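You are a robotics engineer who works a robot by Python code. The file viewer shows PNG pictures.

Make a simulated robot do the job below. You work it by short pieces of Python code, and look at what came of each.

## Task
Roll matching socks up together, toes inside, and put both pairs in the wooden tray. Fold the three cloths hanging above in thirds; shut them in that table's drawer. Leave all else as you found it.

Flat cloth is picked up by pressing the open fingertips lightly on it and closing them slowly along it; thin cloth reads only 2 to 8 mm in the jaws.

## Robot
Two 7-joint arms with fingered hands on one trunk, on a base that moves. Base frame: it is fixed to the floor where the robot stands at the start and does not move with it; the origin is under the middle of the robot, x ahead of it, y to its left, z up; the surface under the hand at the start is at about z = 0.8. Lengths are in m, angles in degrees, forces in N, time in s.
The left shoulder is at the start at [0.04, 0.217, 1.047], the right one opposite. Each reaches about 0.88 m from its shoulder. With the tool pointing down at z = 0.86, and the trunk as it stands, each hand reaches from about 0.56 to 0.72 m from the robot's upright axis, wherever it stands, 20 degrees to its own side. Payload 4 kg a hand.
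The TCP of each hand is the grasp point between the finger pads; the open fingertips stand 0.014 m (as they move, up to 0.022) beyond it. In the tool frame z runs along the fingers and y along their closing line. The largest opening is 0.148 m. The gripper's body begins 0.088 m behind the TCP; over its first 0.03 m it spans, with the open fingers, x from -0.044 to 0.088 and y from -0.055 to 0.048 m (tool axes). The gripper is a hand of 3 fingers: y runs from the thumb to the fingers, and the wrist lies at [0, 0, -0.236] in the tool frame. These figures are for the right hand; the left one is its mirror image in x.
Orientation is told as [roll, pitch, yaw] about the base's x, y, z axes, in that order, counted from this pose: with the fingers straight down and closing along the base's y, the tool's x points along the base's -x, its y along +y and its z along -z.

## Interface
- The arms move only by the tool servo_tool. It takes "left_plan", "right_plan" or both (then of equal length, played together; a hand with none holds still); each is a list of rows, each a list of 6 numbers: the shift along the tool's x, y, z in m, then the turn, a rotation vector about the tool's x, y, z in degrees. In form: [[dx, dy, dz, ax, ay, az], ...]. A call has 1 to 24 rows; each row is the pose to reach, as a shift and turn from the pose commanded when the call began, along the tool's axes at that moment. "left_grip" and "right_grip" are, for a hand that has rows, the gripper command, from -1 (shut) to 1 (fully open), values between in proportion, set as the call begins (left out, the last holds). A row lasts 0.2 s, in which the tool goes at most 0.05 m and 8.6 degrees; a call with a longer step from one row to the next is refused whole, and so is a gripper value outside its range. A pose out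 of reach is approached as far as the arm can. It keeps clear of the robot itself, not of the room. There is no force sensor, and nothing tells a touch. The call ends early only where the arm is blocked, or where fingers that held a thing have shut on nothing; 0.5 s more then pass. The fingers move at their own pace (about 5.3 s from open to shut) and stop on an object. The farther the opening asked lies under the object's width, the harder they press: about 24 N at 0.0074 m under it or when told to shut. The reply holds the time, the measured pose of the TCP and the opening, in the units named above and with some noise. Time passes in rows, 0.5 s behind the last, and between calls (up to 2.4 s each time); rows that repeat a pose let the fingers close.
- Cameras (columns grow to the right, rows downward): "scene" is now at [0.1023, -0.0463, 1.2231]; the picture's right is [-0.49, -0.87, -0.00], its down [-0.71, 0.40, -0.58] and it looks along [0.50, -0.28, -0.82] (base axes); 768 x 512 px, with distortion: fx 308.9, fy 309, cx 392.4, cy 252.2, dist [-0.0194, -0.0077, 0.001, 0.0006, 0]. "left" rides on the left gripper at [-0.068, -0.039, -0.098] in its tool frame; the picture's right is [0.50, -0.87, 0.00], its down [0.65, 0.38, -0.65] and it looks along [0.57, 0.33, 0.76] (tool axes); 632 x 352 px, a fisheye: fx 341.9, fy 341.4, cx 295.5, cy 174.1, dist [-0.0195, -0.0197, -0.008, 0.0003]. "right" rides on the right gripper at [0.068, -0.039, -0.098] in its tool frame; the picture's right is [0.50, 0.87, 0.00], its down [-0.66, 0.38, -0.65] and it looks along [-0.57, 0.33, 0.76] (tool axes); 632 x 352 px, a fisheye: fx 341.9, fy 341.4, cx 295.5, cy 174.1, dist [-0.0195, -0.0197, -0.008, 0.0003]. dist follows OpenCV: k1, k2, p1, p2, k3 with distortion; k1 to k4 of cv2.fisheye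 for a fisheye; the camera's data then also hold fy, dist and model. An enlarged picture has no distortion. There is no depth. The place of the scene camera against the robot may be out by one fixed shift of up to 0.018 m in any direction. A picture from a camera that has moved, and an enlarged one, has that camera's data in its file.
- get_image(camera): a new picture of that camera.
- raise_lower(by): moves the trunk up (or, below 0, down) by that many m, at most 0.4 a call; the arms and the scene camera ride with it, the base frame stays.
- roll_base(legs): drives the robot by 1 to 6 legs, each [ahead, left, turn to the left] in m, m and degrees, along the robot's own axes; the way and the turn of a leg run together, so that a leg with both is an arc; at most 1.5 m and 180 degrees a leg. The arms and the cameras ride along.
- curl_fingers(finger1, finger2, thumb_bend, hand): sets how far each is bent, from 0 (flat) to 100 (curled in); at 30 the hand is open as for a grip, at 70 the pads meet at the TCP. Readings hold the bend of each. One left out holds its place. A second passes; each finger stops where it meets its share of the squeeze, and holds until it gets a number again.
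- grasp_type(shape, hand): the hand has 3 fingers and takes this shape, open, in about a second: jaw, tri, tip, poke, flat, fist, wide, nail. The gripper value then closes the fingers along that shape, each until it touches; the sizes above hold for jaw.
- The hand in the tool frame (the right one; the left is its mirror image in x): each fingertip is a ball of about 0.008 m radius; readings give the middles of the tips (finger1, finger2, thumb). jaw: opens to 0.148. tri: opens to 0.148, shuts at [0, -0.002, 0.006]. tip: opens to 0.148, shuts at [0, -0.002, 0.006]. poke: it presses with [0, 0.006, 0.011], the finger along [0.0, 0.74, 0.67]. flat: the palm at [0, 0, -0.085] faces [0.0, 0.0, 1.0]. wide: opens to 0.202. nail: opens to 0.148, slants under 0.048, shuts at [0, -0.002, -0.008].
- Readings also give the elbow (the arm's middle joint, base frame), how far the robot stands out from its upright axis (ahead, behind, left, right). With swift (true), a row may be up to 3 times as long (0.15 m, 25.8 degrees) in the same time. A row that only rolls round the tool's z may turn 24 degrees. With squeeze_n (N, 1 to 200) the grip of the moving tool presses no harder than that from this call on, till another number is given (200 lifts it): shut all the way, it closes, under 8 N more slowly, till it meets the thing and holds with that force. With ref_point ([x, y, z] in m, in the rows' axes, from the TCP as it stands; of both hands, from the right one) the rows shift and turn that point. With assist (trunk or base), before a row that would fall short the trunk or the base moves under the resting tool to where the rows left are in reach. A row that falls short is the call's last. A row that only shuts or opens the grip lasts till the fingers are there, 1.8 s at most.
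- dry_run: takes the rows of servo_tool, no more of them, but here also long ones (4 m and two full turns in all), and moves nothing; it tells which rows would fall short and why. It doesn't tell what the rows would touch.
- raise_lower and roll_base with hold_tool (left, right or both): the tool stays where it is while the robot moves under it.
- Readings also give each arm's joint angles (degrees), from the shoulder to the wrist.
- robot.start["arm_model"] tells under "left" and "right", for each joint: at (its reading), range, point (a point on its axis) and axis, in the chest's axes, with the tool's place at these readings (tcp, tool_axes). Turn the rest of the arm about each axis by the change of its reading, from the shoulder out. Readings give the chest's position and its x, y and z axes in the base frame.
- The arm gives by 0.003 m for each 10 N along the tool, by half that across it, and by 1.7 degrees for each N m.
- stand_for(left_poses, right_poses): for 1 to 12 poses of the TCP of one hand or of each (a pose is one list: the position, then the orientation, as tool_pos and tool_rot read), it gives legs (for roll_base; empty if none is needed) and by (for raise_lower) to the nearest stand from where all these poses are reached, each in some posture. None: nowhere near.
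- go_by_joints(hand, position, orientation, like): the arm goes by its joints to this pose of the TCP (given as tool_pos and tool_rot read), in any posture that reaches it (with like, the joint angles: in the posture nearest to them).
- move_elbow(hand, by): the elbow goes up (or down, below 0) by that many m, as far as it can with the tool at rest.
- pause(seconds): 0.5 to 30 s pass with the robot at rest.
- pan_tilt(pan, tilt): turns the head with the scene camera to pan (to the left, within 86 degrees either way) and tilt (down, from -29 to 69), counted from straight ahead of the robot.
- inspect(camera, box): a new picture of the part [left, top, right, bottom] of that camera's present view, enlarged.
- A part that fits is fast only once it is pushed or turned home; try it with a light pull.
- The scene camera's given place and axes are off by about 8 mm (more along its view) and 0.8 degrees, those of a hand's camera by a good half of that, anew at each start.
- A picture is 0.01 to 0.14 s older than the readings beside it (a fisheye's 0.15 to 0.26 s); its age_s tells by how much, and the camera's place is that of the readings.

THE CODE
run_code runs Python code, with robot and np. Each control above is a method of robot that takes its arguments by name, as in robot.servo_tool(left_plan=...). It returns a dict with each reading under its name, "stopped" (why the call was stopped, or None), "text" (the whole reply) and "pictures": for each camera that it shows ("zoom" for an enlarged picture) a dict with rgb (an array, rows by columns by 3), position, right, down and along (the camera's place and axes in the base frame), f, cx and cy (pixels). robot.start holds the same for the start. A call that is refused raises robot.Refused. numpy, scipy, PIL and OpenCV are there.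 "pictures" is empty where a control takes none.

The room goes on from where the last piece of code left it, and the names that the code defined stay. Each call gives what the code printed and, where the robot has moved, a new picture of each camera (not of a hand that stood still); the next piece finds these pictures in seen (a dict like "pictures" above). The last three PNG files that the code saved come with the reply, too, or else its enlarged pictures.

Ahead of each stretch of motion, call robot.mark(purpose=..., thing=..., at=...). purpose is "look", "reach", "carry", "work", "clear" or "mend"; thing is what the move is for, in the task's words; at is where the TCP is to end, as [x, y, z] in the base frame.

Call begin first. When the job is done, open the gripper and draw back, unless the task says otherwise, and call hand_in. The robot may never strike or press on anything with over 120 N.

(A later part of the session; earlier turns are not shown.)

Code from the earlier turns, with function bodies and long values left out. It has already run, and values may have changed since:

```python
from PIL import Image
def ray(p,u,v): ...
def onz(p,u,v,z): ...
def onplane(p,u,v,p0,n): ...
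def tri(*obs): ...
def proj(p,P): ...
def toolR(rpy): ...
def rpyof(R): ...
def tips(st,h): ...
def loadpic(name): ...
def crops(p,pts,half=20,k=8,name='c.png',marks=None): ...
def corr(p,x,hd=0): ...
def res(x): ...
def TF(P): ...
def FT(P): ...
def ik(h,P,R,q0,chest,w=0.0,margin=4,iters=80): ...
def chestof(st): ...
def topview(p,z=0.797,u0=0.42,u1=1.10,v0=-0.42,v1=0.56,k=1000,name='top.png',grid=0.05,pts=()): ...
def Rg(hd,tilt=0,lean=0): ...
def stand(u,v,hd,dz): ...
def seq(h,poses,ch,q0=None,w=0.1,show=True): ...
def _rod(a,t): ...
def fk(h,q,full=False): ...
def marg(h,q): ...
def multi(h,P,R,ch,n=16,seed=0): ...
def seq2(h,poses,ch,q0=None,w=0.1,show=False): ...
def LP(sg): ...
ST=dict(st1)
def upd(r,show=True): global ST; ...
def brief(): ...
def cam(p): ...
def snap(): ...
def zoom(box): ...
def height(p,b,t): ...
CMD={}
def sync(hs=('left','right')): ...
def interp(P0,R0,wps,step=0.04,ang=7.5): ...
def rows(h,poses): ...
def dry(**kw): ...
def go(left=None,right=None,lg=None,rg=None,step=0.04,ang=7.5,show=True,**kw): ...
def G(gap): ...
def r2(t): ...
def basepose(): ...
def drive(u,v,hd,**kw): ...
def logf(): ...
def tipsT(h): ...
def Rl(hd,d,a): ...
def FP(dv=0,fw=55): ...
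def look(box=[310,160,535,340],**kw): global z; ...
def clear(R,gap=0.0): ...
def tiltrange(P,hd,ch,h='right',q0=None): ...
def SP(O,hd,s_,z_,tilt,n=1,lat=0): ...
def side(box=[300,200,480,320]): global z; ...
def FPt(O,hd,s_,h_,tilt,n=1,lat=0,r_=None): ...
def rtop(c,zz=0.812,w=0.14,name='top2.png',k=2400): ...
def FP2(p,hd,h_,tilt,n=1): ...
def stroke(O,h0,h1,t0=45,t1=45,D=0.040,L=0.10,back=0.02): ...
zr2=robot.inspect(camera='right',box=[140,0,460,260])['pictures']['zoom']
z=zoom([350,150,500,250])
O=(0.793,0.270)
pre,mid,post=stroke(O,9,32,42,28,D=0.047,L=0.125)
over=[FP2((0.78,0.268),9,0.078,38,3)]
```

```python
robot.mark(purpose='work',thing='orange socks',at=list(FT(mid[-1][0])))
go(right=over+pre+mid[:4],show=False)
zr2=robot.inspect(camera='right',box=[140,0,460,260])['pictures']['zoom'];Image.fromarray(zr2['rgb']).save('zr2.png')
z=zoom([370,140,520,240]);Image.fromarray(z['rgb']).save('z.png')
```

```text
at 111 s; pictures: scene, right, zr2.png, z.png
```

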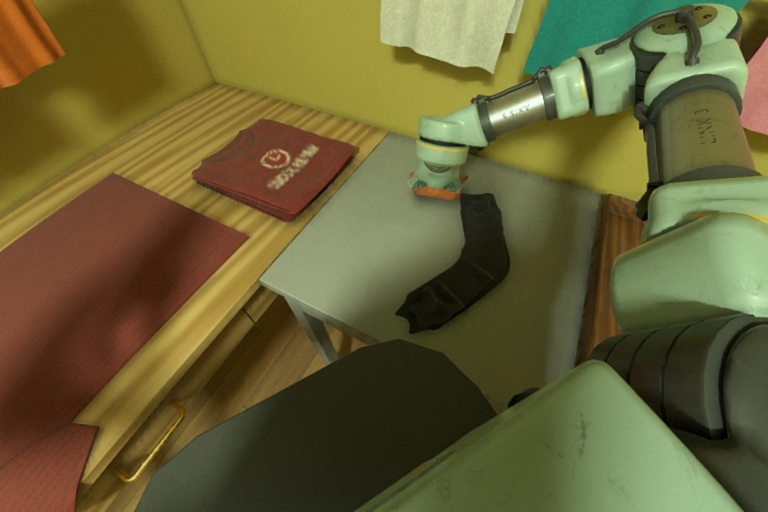

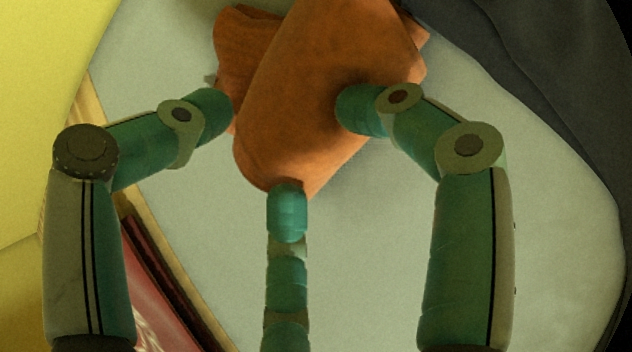

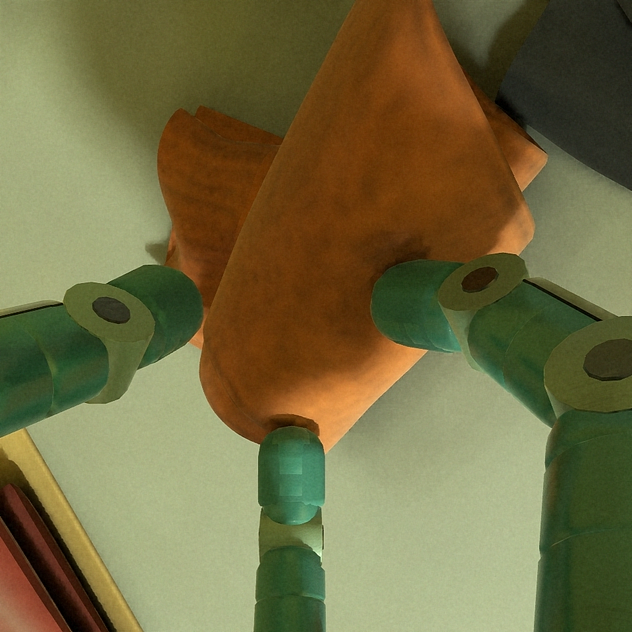

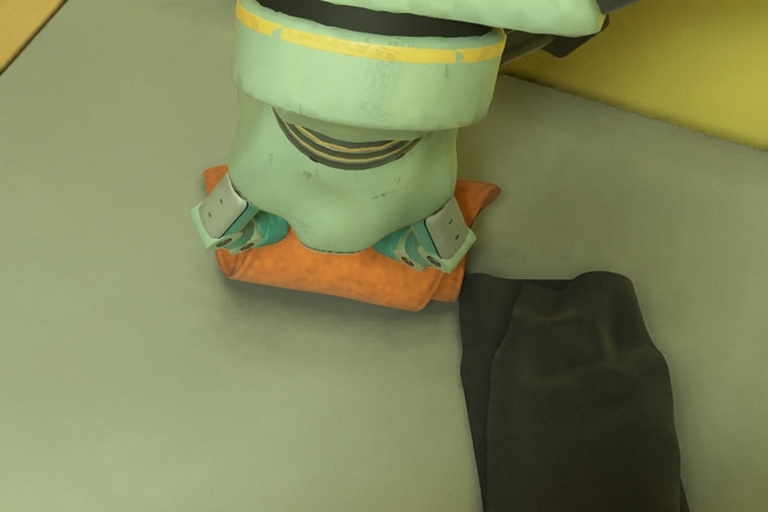

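```python
go(right=mid[4:]+post)
z=zoom([370,130,520,230]);Image.fromarray(z['rgb']).save('z.png')
topview(z,z=0.815,name='top1.png',u0=0.76,u1=1.06,v0=0.16,v1=0.44,k=2400,grid=0.02)
```

```text
t 116.4 stopped None base [0.207 0.066] 56.6 chest z 1.1463
  left [0.1202 0.5327 1.0008] [0.2, 0.0, 62.1] gap 0.0439 [58.0, 59.0, 58.0] q [ 119   71 -105  131 -113  115  -26] el [-0.16  0.51  1.21]
  right [0.9238 0.324  0.8925] [-28.0, 0.1, 84.9] gap 0.0443 [58.0, 58.0, 58.0] q [ 106   56 -124   88 -125   65   47] el [0.77 0.   1.19]
  err {'right': array([ 0.0006,  0.0018, -0.0008])}
at 116 s; pictures: scene, right, z.png, top1.png
```

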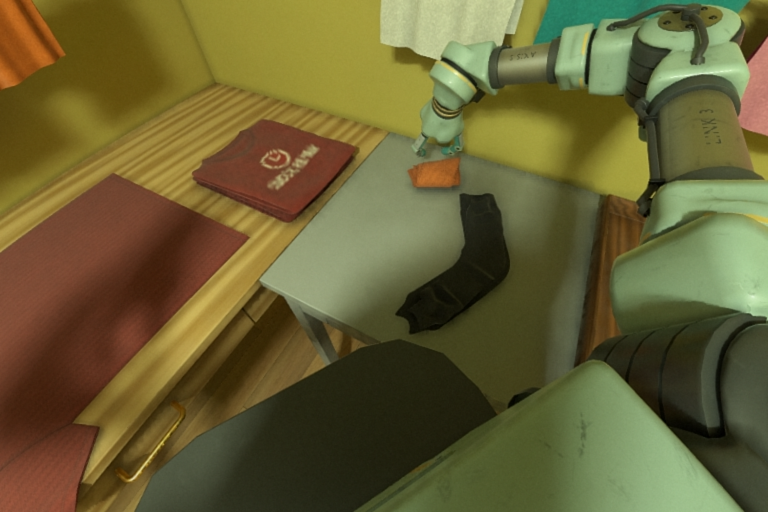

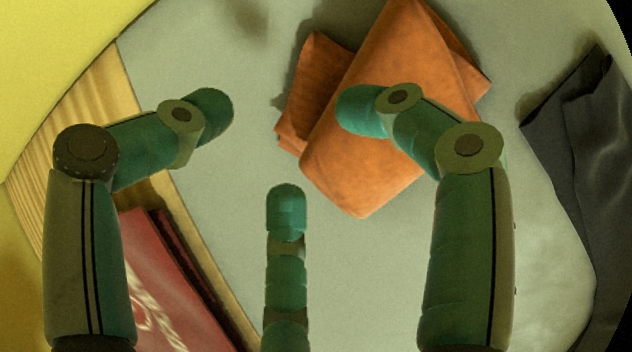

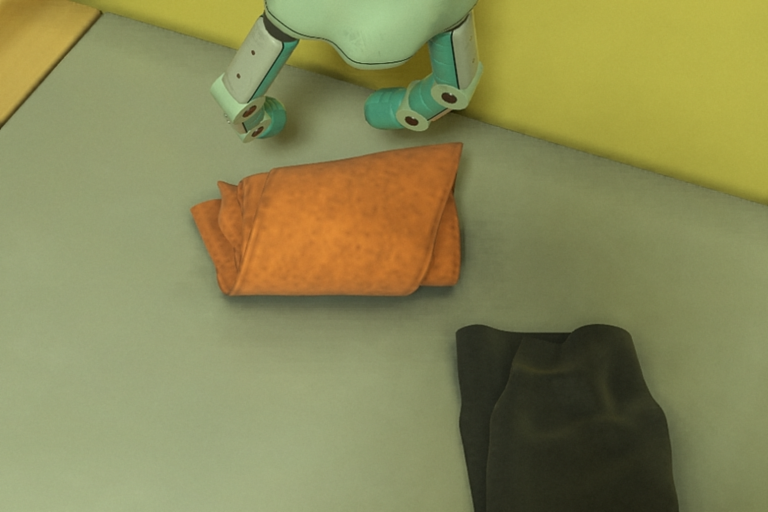

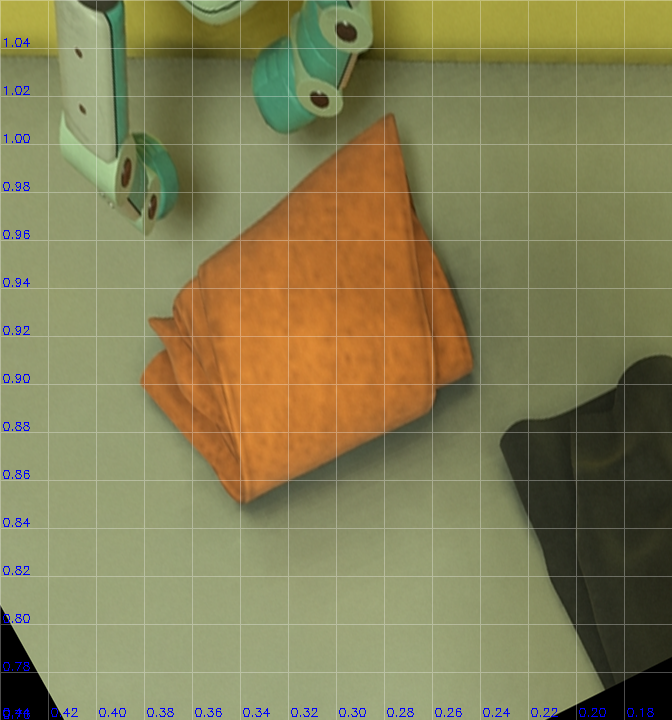

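```python
O=np.array((0.872,0.299));H=27
dv=lambda a:np.array([np.cos(np.radians(a)),np.sin(np.radians(a))])
P=[FP2(O-dv(H)*0.012,H,0.08,38,3),FP2(O-dv(H)*0.03,H,0.045,45,2),FP2(O-dv(H)*0.022,H,0.0095,45,2)]
P2=[FP2(O+dv(H)*0.004,H,0.0095,45,2),FP2(O+dv(H)*0.016,H,0.014,45,1),FP2(O+dv(H)*0.026,H,0.016,45,1)]
t=dry(right=P+P2)
assert 'every row' in t
robot.mark(purpose='reach',thing='orange sock roll',at=list(FT(P2[-1][0])))
go(right=P+P2,rg=G(0.052))
zr2=robot.inspect(camera='right',box=[140,0,460,260])['pictures']['zoom'];Image.fromarray(zr2['rgb']).save('zr2.png')
```

```text
right hand would fall short: row 2, 3, 4, 5 (row 2: joint 3, 5 at its end (1 is at the shoulder); short by 0.01 m and 2.0 degrees; another posture of the arm reaches the last pose; with assist the robot looks for a place from which the rows are in reach)
right fingertips at the last pose, as now bent (base frame): [[0.899, -0.315, 0.816], [0.908, -0.263, 0.816], [0.935, -0.295, 0.847]]
Traceback (most recent call last):
  File "code60", line 7, in <module>
    assert 'every row' in t
           ^^^^^^^^^^^^^^^^
AssertionError
at 117 s; pictures: scene
```

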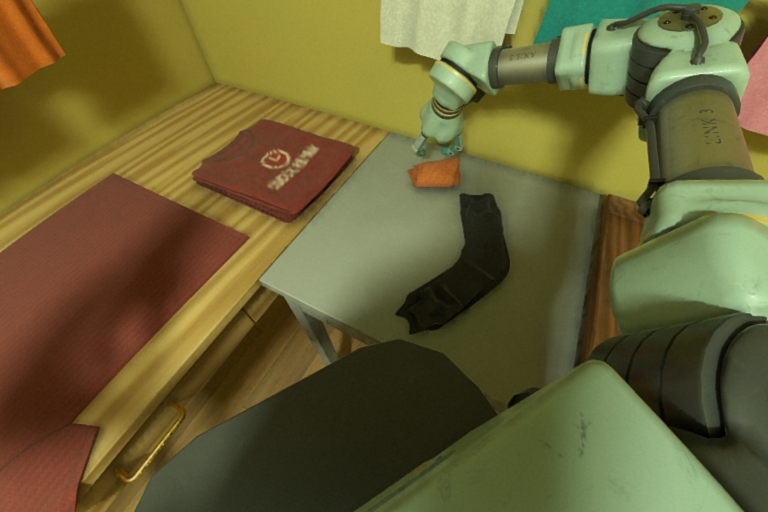

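```python
RF=0.034
for T,H in((40,25),(37,25),(35,24)):
    P=[FP2(O-dv(H)*0.012,H,0.08,T-5,3),FP2(O-dv(H)*0.03,H,0.045,T,2),FP2(O-dv(H)*0.022,H,0.0095,T,2)]
    P2=[FP2(O+dv(H)*0.004,H,0.0095,T,2),FP2(O+dv(H)*0.016,H,0.014,T+2,1),FP2(O+dv(H)*0.026,H,0.016,T+3,1)]
    t=dry(right=P+P2)
    if 'every row' in t: break
print(T,H)
```

```text
every row is in reach
right fingertips at the last pose, as now bent (base frame): [[0.899, -0.316, 0.817], [0.91, -0.265, 0.817], [0.937, -0.297, 0.848]]
40 25
at 117 s; pictures: scene
```

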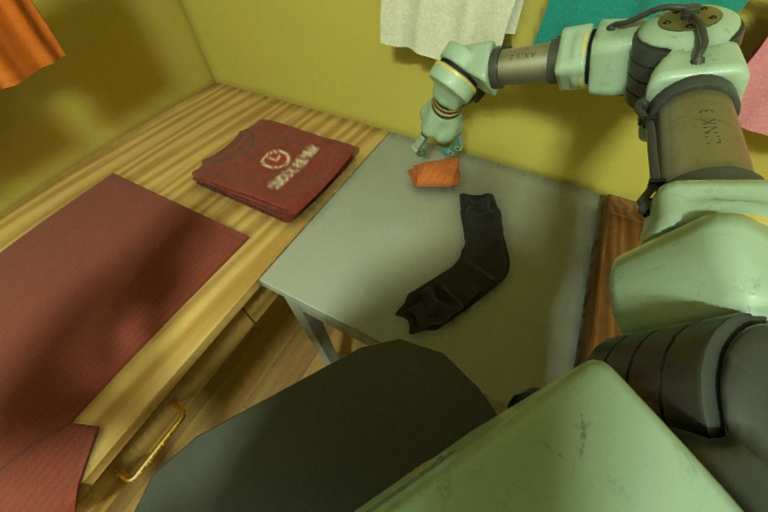

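```python
robot.mark(purpose='reach',thing='orange sock roll',at=list(FT(P2[-1][0])))
go(right=P+P2,rg=G(0.054))
zr2=robot.inspect(camera='right',box=[140,0,460,260])['pictures']['zoom'];Image.fromarray(zr2['rgb']).save('zr2.png')
```

```text
t 119.6 stopped None base [0.206 0.065] 56.6 chest z 1.1451
  left [0.1202 0.5327 1.0008] [0.2, 0.0, 62.1] gap 0.0439 [58.0, 59.0, 58.0] q [ 120   71 -105  131 -112  115  -26] el [-0.16  0.51  1.21]
  right [0.9026 0.3152 0.8317] [-43.0, 0.0, 78.0] gap 0.0532 [55.0, 56.0, 55.0] q [  98   55 -129  102 -162   68   87] el [0.77 0.01 1.16]
  err {'right': array([-0.0005,  0.0016, -0.0003])}
at 120 s; pictures: scene, right, zr2.png
```

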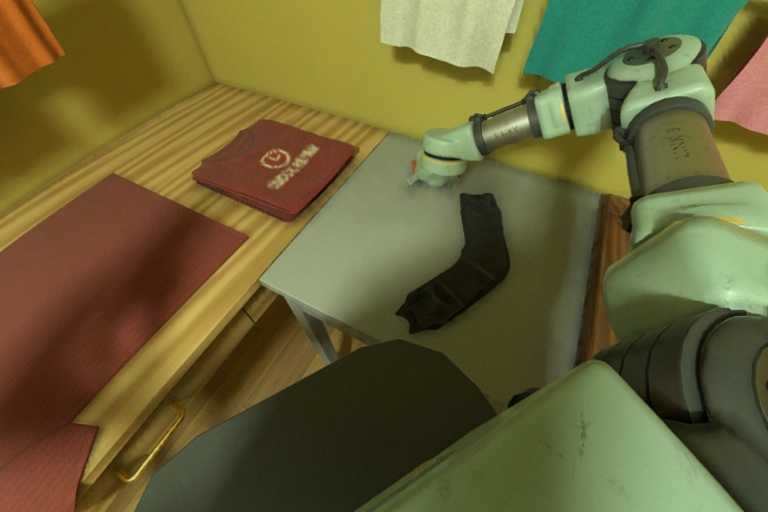

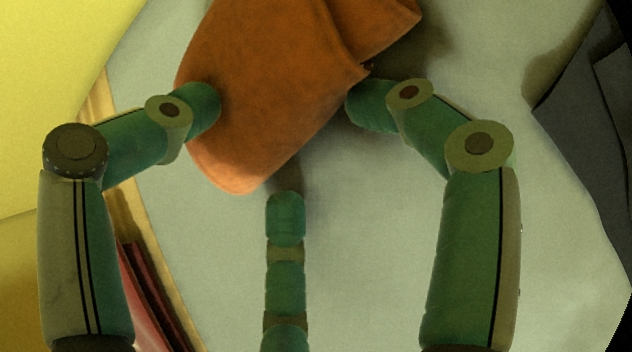

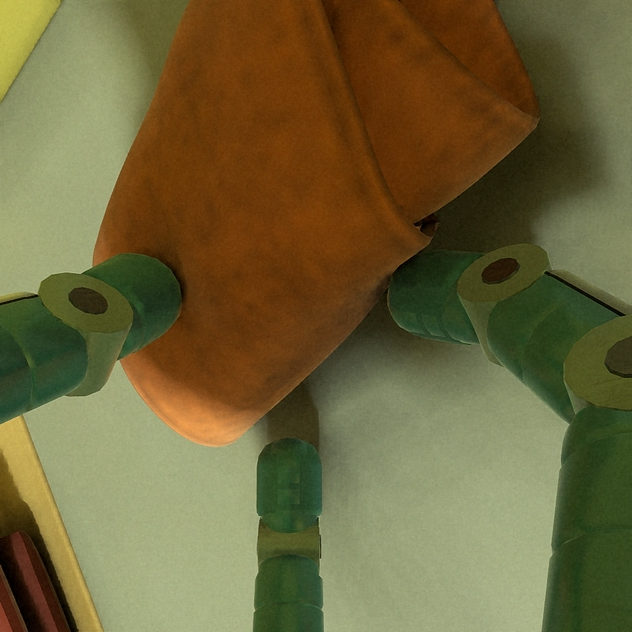

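```python
R_=robot.get_image(camera='right')['pictures']['right']
print(tipsT('right'))
for zz in(0.805,0.815,0.83): print(zz,[np.round(TF(onz(zr2,u,v,zz))[:2],3) for u,v in[(220,445),(300,380),(390,280),(435,232),(538,122),(500,0),(120,360),(95,250),(187,0)]])
rtop((0.96,0.31),zz=0.82,w=0.12,k=2800)
z=zoom([390,140,480,200]);Image.fromarray(z['rgb']).save('z.png')
zr=robot.inspect(camera='right',box=[130,0,470,210])['pictures']['zoom']
```

```text
[[0.9079 0.2842 0.8161]
 [0.8827 0.3398 0.816 ]
 [0.9306 0.3275 0.8515]]
0.805 [array([0.9  , 0.379]), array([0.908, 0.336]), array([0.922, 0.298]), array([0.927, 0.284]), array([0.936, 0.256]), array([0.961, 0.255]), array([0.944, 0.414]), array([0.983, 0.404]), array([1.018, 0.325])]
0.815 [array([0.899, 0.367]), array([0.908, 0.328]), array([0.92 , 0.294]), array([0.924, 0.28 ]), array([0.933, 0.255]), array([0.956, 0.253]), array([0.94, 0.4 ]), array([0.977, 0.39 ]), array([1.009, 0.318])]
0.83 [array([0.899, 0.35 ]), array([0.906, 0.317]), array([0.917, 0.286]), array([0.921, 0.274]), array([0.928, 0.252]), array([0.948, 0.251]), array([0.934, 0.379]), array([0.966, 0.371]), array([0.994, 0.307])]
at 120 s; pictures: top2.png, z.png
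```

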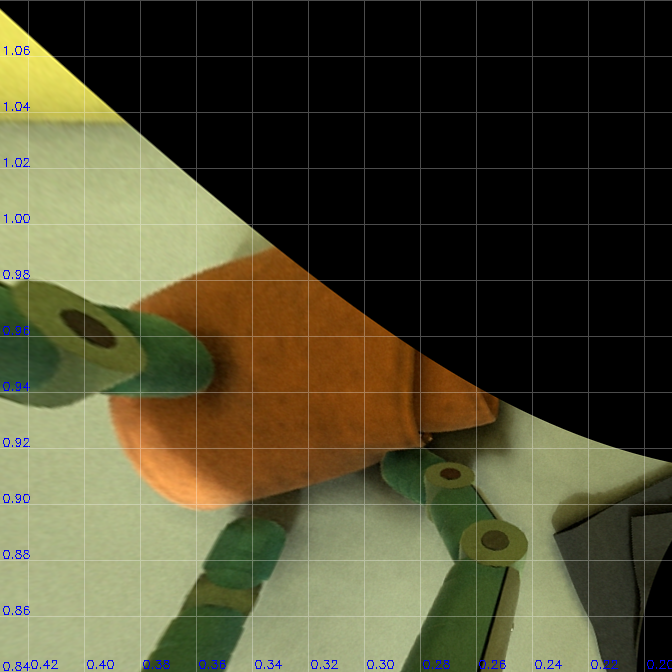

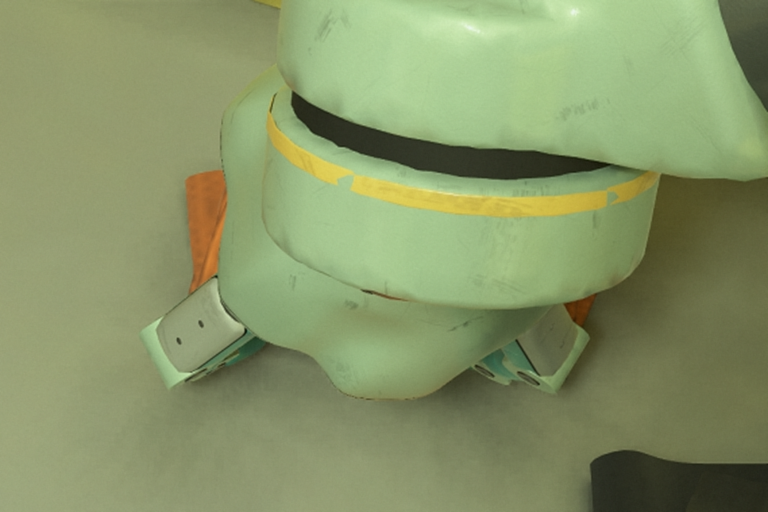

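```python
P0=TF(CMD['right'][0]);H=21
Rn=Rg(H+180,43)
P1=P0+np.r_[dv(H)*0.004,-0.008];P2_=P0+np.r_[dv(H)*0.016,-0.0135]
print(clear(Rn,0.014),clear(Rn,0.045))
robot.mark(purpose='reach',thing='orange sock roll',at=list(FT(P2_)))
go(right=[(P1,Rn,2),(P2_,Rn,5),(None,None,2)],rg=G(0.012))
print(tipsT('right'))
zr2=robot.inspect(camera='right',box=[140,0,460,260])['pictures']['zoom'];Image.fromarray(zr2['rgb']).save('zr2.png')
```

```text
[0.0022 0.0175 0.0175] [-0.0084  0.0228  0.0228]
t 121.8 stopped None base [0.206 0.065] 56.6 chest z 1.1451
  left [0.1195 0.5328 1.0007] [0.1, 0.0, 62.1] gap 0.0439 [58.0, 59.0, 58.0] q [ 119   71 -105  131 -112  115  -26] el [-0.16  0.51  1.21]
  right [0.9176 0.3221 0.8205] [-43.2, 0.0, 74.0] gap 0.0196 [69.0, 70.0, 65.0] q [  95   53 -128   96 -161   68   89] el [0.77 0.03 1.15]
  err {'right': array([-0.0004,  0.0029,  0.002 ])}
[[0.9204 0.3111 0.814 ]
 [0.9114 0.3304 0.8148]
 [0.9292 0.3267 0.8265]]
at 122 s; pictures: scene, right, zr2.png
```

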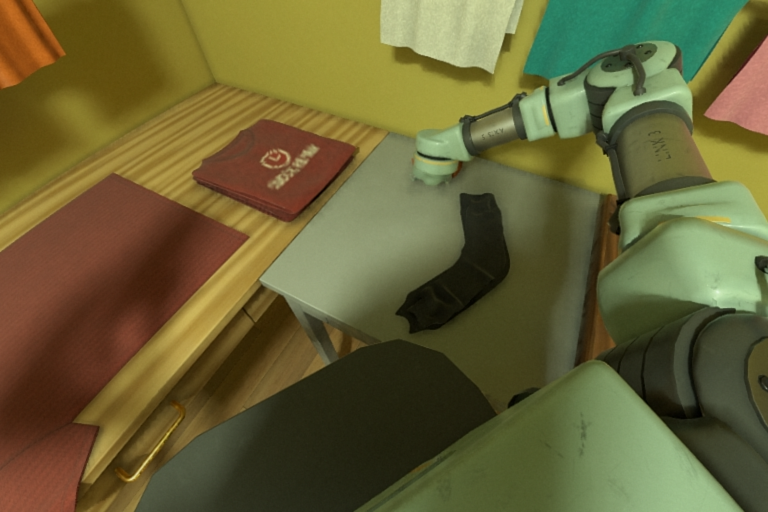

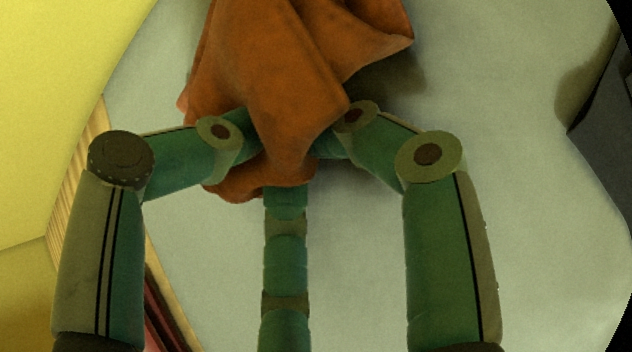

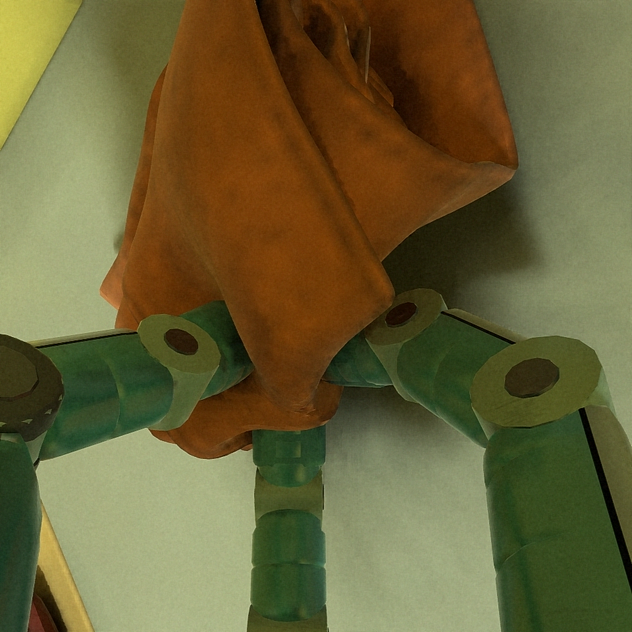

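```python
robot.mark(purpose='carry',thing='orange sock roll',at=list(FT([0.82,0.22,0.93])))
t=dry(right=[([0.915,0.32,0.85],Rg(201,42),2),([0.89,0.30,0.90],Rg(195,42),2),([0.84,0.25,0.93],Rg(185,42),3)])
go(right=[([0.915,0.32,0.85],Rg(201,42),2),([0.89,0.30,0.90],Rg(195,42),2),([0.84,0.25,0.93],Rg(185,42),3)])
z=zoom([360,110,540,230]);Image.fromarray(z['rgb']).save('z.png')
zr2=robot.inspect(camera='right',box=[140,0,460,260])['pictures']['zoom'];Image.fromarray(zr2['rgb']).save('zr2.png')
```

```text
every row is in reach
right fingertips at the last pose, as now bent (base frame): [[0.815, -0.313, 0.923], [0.826, -0.295, 0.923], [0.834, -0.311, 0.936]]
t 124.0 stopped None base [0.206 0.065] 56.6 chest z 1.1466
  left [0.1202 0.5329 1.0007] [0.2, 0.0, 62.1] gap 0.0439 [58.0, 59.0, 58.0] q [ 119   71 -105  131 -113  115  -26] el [-0.16  0.51  1.21]
  right [0.8402 0.2519 0.9289] [-42.0, -0.1, 58.0] gap 0.0169 [68.0, 70.0, 65.0] q [ 116   55 -134  121 -158  101   92] el [ 0.77 -0.    1.23]
  err {'right': array([ 0.0002,  0.0019, -0.0011])}
at 124 s; pictures: scene, right, z.png, zr2.png
```

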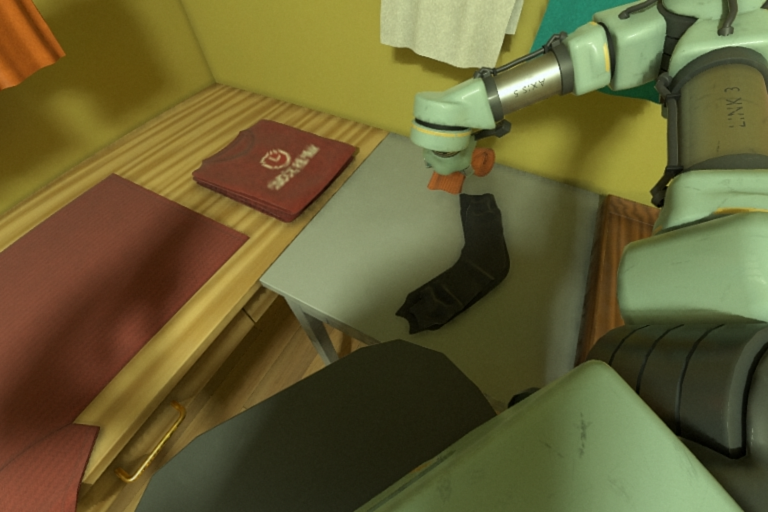

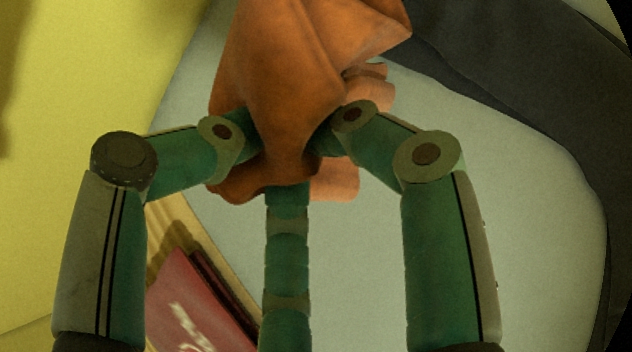

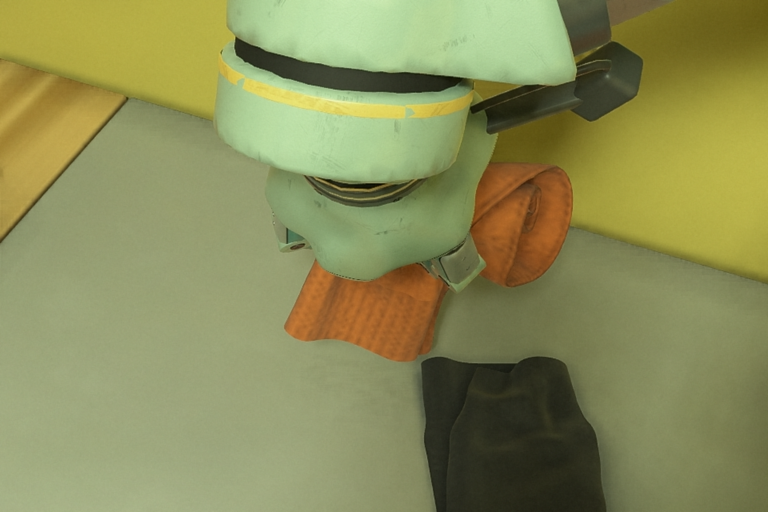

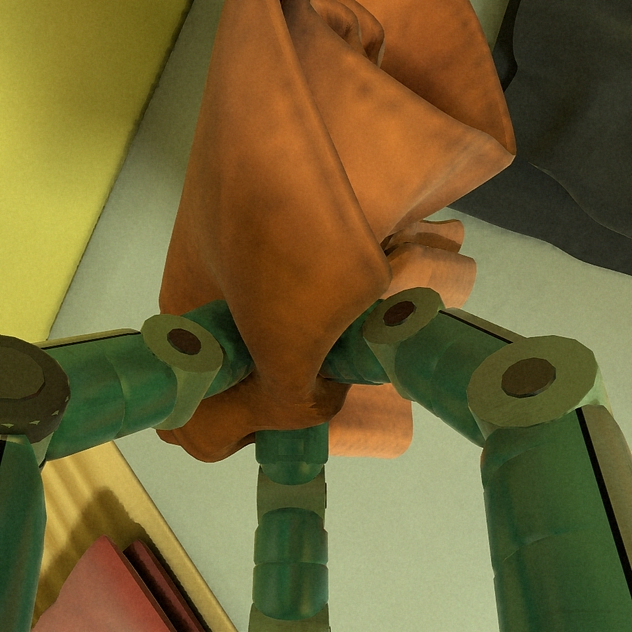

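```python
robot.mark(purpose='carry',thing='orange sock roll',at=list(FT([0.84,-0.21,0.835])))
drive(0.2,-0.085,46)
P=[([0.87,-0.09,0.955],Rg(180,42),2),([0.89,-0.20,0.945],Rg(180,42),3),([0.895,-0.205,0.895],None,3),([0.878,-0.205,0.868],None,2),([0.856,-0.205,0.846],None,2),([0.84,-0.205,0.834],None,2)]
t=dry(right=P)
```

```text
t 126.6 stopped None base [ 0.201 -0.089] 46.2 chest z 1.1466
  left [0.2005 0.3888 1.0004] [0.2, 0.0, 51.7] gap 0.0439 [58.0, 59.0, 58.0] q [ 119   71 -105  131 -113  115  -26] el [-0.08  0.42  1.21]
  right [ 0.8575 -0.0176  0.9295] [-42.0, -0.1, 47.5] gap 0.0143 [67.0, 69.0, 66.0] q [ 116   55 -134  121 -158  101   92] el [ 0.74 -0.25  1.23]
Traceback (most recent call last):
  File "code66", line 5, in <module>
    t=dry(right=P)
  File "code20", line 26, in dry
    a={h+'_plan':rows(h,[(FT(w[0]),w[1]) for w in wps]) for h,wps in kw.items()}
                 ~~~~^^^^^^^^^^^^^^^^^^^^^^^^^^^^^^^^^^
  File "code20", line 24, in rows
    return [[float(x) for x in np.r_[R0.T@(P-P0),np.degrees(Rot.from_matrix(R0.T@R).as_rotvec())]] for P,R in poses]
                                                                            ~~~~^~
ValueError: matmul: Input operand 1 does not have enough dimensions (has 0, gufunc core with signature (n?,k),(k,m?)->(n?,m?) requires 1)
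at 127 s; pictures: scene, right, left
```

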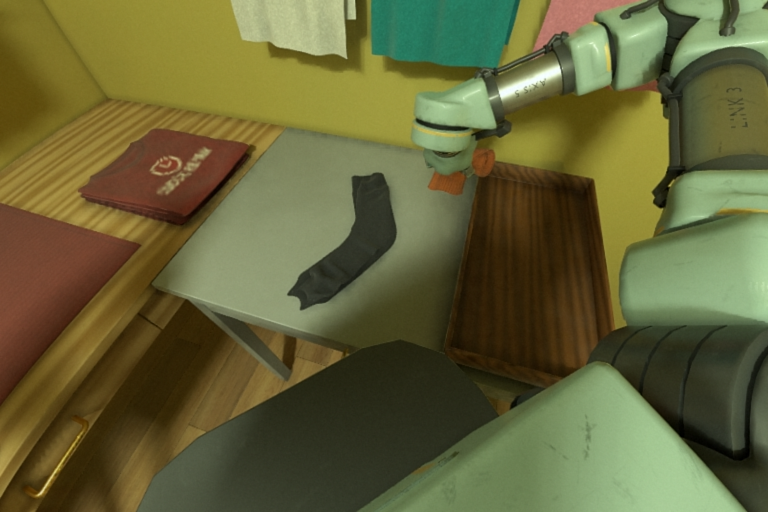

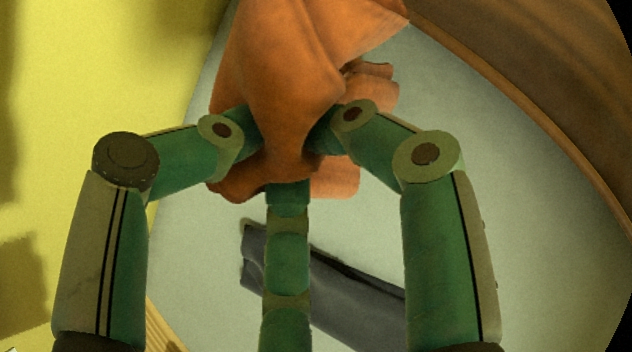

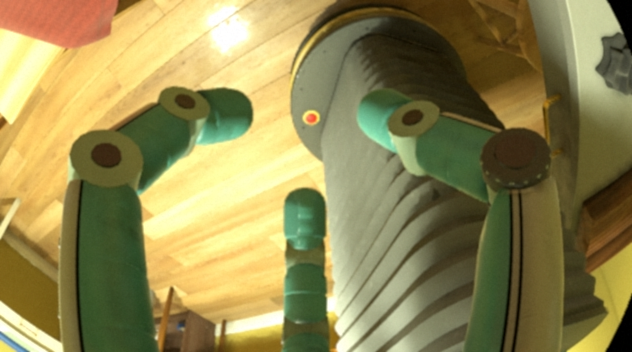

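```python
def dry(**kw):
    a={}
    for h,wps in kw.items():
        Pp,R=CMD[h];o=[]
        for w in wps:
            if w[0] is not None: Pp=FT(w[0])
            if w[1] is not None: R=w[1]
            o.append((Pp,R))
        a[h+'_plan']=rows(h,o)
    t=robot.dry_run(**a)['text'];print([l for l in t.split('\n') if 'fingertips' not in l]);return t
t=dry(right=P)
z=zoom([260,150,440,320]);ZK=z
raw=topview(z,z=0.804,name=None,u0=0.48,u1=0.96,v0=0.02,v1=0.30,k=2000,grid=0)
def gam(p,g=0.55):
    q=dict(p);q['rgb']=(255*(p['rgb']/255.)**g).astype(np.uint8);return q
topview(gam(z),z=0.804,name='top1.png',u0=0.48,u1=0.96,v0=0.02,v1=0.30,k=2000,grid=0.02)
zt=zoom([440,150,620,270]);Image.fromarray(gam(zt)['rgb']).save('z.png')
```

```text
['right hand would fall short: row 2, 3, 4, 5, 6 (row 2: joint 3, 5 at its end (1 is at the shoulder); short by 0.049 m and 0.0 degrees; another posture of the arm reaches the last pose; with assist the robot looks for a place from which the rows are in reach)']
at 129 s; pictures: scene, right, top1.png, z.png
```

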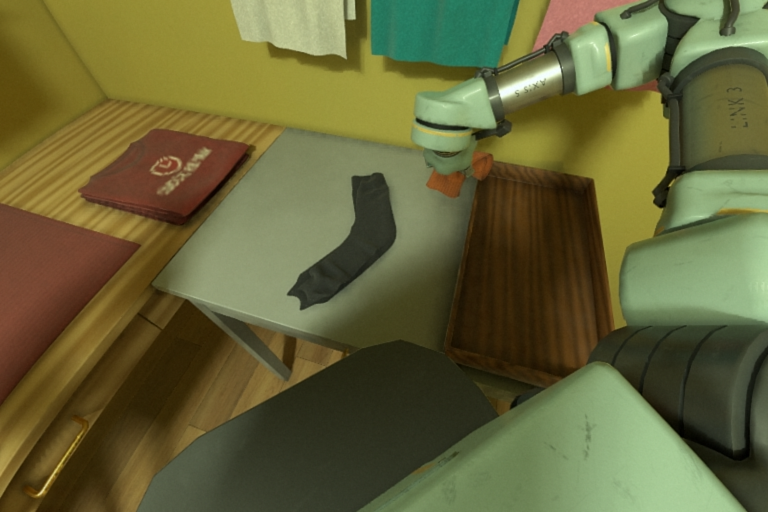

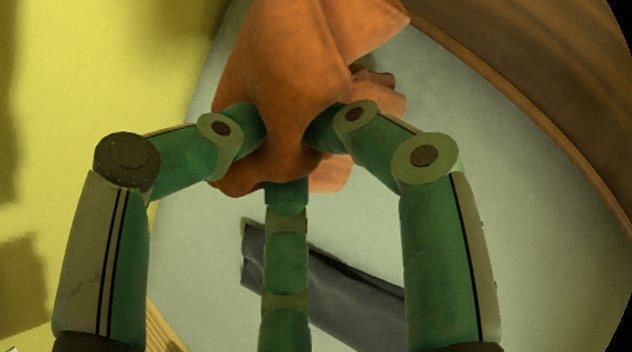

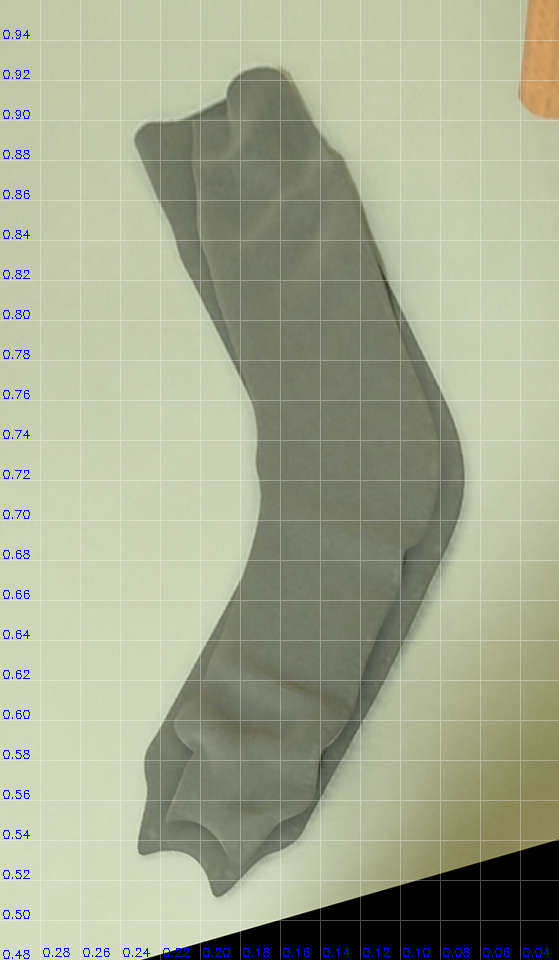

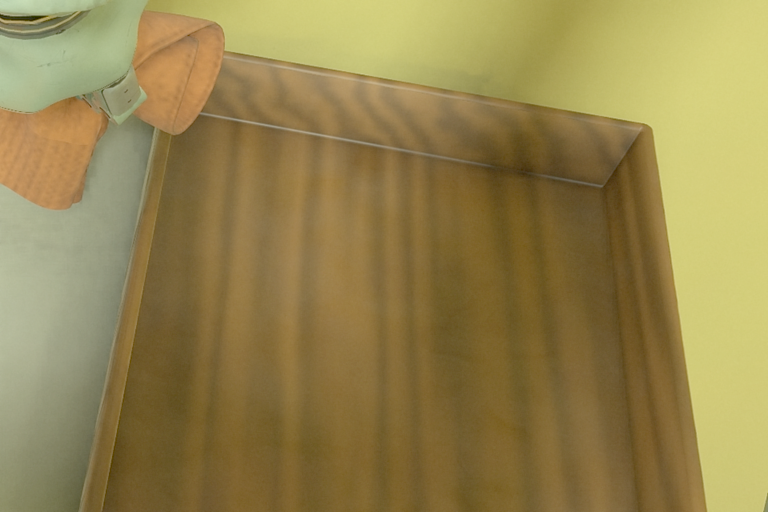

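```python
top=onz(zt,643,127,0.85);zs=np.linspace(0.79,0.85,121);px=proj(zt,np.c_[np.tile(top[:2],(121,1)),zs]);print('floor',zs[np.argmin(np.linalg.norm(px-[603,187],axis=1))])
def placeP(c,hd,T):
    c=np.array(c);d=dv(hd);R=Rg(hd+180,T)
    return [([0.865,-0.08,0.955],Rg(hd+180,40),2),(list(c+d*0.05)+[0.945],R,3),(list(c+d*0.055)+[0.90],R,2),(list(c+d*0.038)+[0.872],R,2),(list(c+d*0.016)+[0.849],R,2),(list(c)+[0.835],R,2)]
for c_,hd,T in[((0.85,-0.19),-15,38),((0.86,-0.18),-20,36),((0.86,-0.175),-25,33),((0.86,-0.17),-30,30)]:
    P=placeP(c_,hd,T)
    if 'every row' in dry(right=P): break
else: raise RuntimeError('none')
print(c_,hd,T)
go(right=P,rg=-1,squeeze_n=12)
z=zoom([440,150,620,270]);Image.fromarray(z['rgb']).save('z.png')
```

```text
floor 0.8055
['right hand would fall short: row 5, 6 (row 5: joint 3, 5 at its end (1 is at the shoulder); short by 0.033 m and 1.0 degrees; another posture of the arm reaches the last pose; with assist the robot looks for a place from which the rows are in reach)']
['every row is in reach']
(0.86, -0.18) -20 36
t 133.2 stopped None base [ 0.201 -0.089] 46.2 chest z 1.1466
  left [0.2005 0.3884 1.0009] [0.2, 0.0, 51.7] gap 0.0439 [58.0, 59.0, 58.0] q [ 119   71 -105  131 -112  115  -26] el [-0.08  0.42  1.21]
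  right [ 0.8605 -0.1803  0.8358] [-36.1, 0.0, 33.1] gap 0.011 [67.0, 69.0, 67.0] q [ 116   76 -146  122 -164   94   97] el [ 0.71 -0.38  1.17]
  err {'right': array([ 0.0005, -0.0003,  0.0008])}
at 133 s; pictures: scene, right, z.png
```

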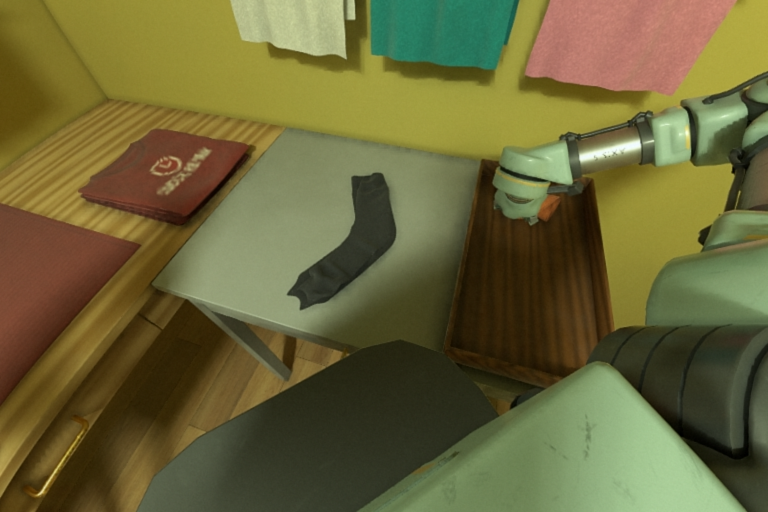

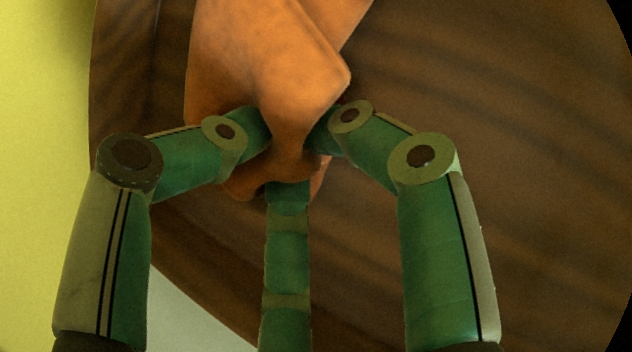

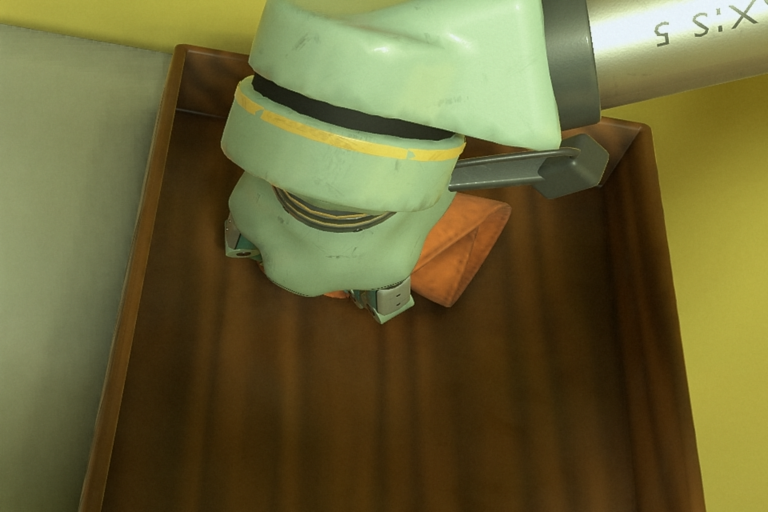

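```python
c=np.array([0.86,-0.18]);d=dv(-20)
P=[(list(c)+[0.837],None,7),(list(c-d*0.012)+[0.848],Rg(160,34),2),(list(c-d*0.03)+[0.885],Rg(158,28),2),([0.79,-0.12,0.92],Rg(156,18),3),([0.70,0.03,0.91],Rg(155,6),4)]
assert 'every row' in dry(right=P)
robot.mark(purpose='clear',thing='orange sock roll',at=list(FT([0.70,0.03,0.91])))
go(right=P,rg=G(0.056),squeeze_n=200)
z=zoom([470,150,620,250]);Image.fromarray(z['rgb']).save('z.png')
```

```text
['every row is in reach']
t 140.1 stopped None base [ 0.201 -0.089] 46.2 chest z 1.1464
  left [0.2002 0.3882 1.001 ] [0.1, 0.0, 51.7] gap 0.0439 [58.0, 59.0, 58.0] q [ 120   71 -105  131 -112  115  -26] el [-0.08  0.42  1.21]
  right [0.6998 0.0293 0.9096] [-5.9, 0.2, 28.0] gap 0.0559 [55.0, 55.0, 55.0] q [ 102   54 -106  120 -123  103  105] el [ 0.75 -0.23  1.19]
  err {'right': array([-0.0002, -0.0007, -0.0004])}
at 140 s; pictures: scene, right, z.png
```

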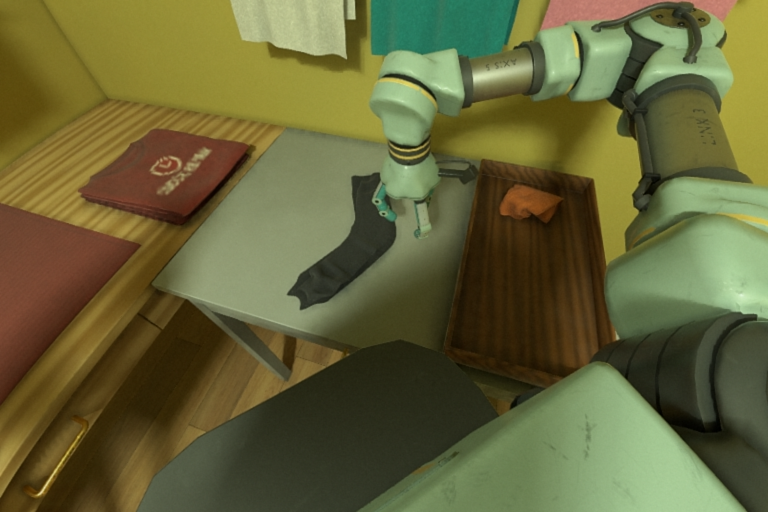

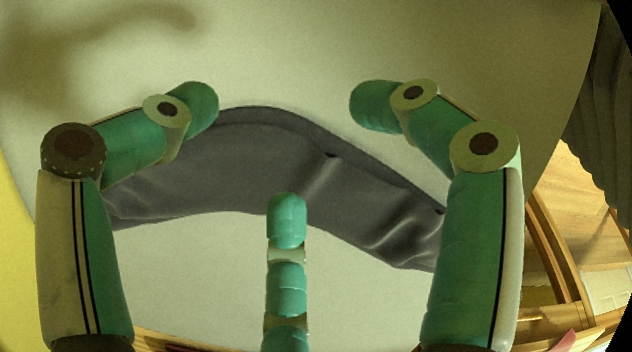

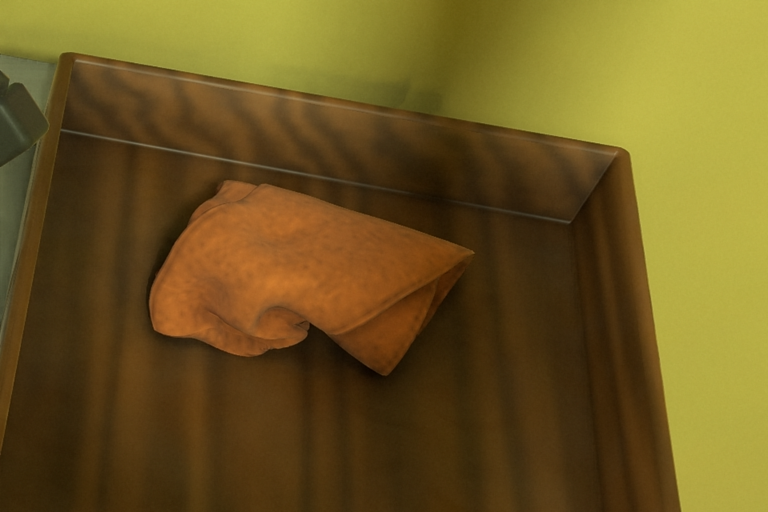

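```python
O=(0.537,0.204);H=-25
A_=[([0.60,0.15,0.875],Rg(155),4),SP(O,H,0.023,0.84,0,3),SP(O,H,0.023,0.816,0,3)]
B_=[SP(O,H,0.025,0.832,-8,2),SP(O,H,0.036,0.848,-30,3),SP(O,H,0.056,0.853,-52,3),SP(O,H,0.08,0.849,-55,2),SP(O,H,0.098,0.843,-54,2),SP(O,H,0.108,0.840,-50,2)]
assert 'every row' in dry(right=A_+B_)
robot.mark(purpose='reach',thing='black socks',at=list(FT(A_[-1][0])))
go(right=A_,rg=G(0.032),show=False)
zr2=robot.inspect(camera='right',box=[140,0,460,260])['pictures']['zoom'];Image.fromarray(gam(zr2)['rgb']).save('zr2.png')
go(right=[(None,None,6)],rg=-1,show=False);print(ST['right_finger_gap'],ST['right_bend'],ST['right_tool_pos'])
robot.mark(purpose='work',thing='black socks',at=list(FT(B_[-1][0])))
go(right=B_)
def side(box):
    global z,zr
    z=zoom(box);Image.fromarray(gam(z)['rgb']).save('z.png')
    zr=robot.inspect(camera='right',box=[140,0,460,260])['pictures']['zoom'];Image.fromarray(gam(zr)['rgb']).save('zr.png')
side([260,210,410,320])
```

```text
['every row is in reach']
0.0 [68.0, 69.0, 70.0] [0.5619, -0.1799, 0.8183]
t 149.2 stopped None base [ 0.201 -0.089] 46.2 chest z 1.1464
  left [0.2002 0.3888 1.0006] [0.2, 0.0, 51.7] gap 0.0439 [58.0, 59.0, 58.0] q [ 120   71 -105  131 -112  115  -26] el [-0.08  0.42  1.21]
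  right [0.635  0.1582 0.8402] [50.0, 0.0, 28.1] gap 0.0 [68.0, 69.0, 70.0] q [ 64  45 -76  83 -82  86  71] el [ 0.73 -0.19  1.03]
  err {'right': array([ 0.0002, -0.0001,  0.0002])}
at 149 s; pictures: scene, right, zr2.png, z.png, zr.png
```

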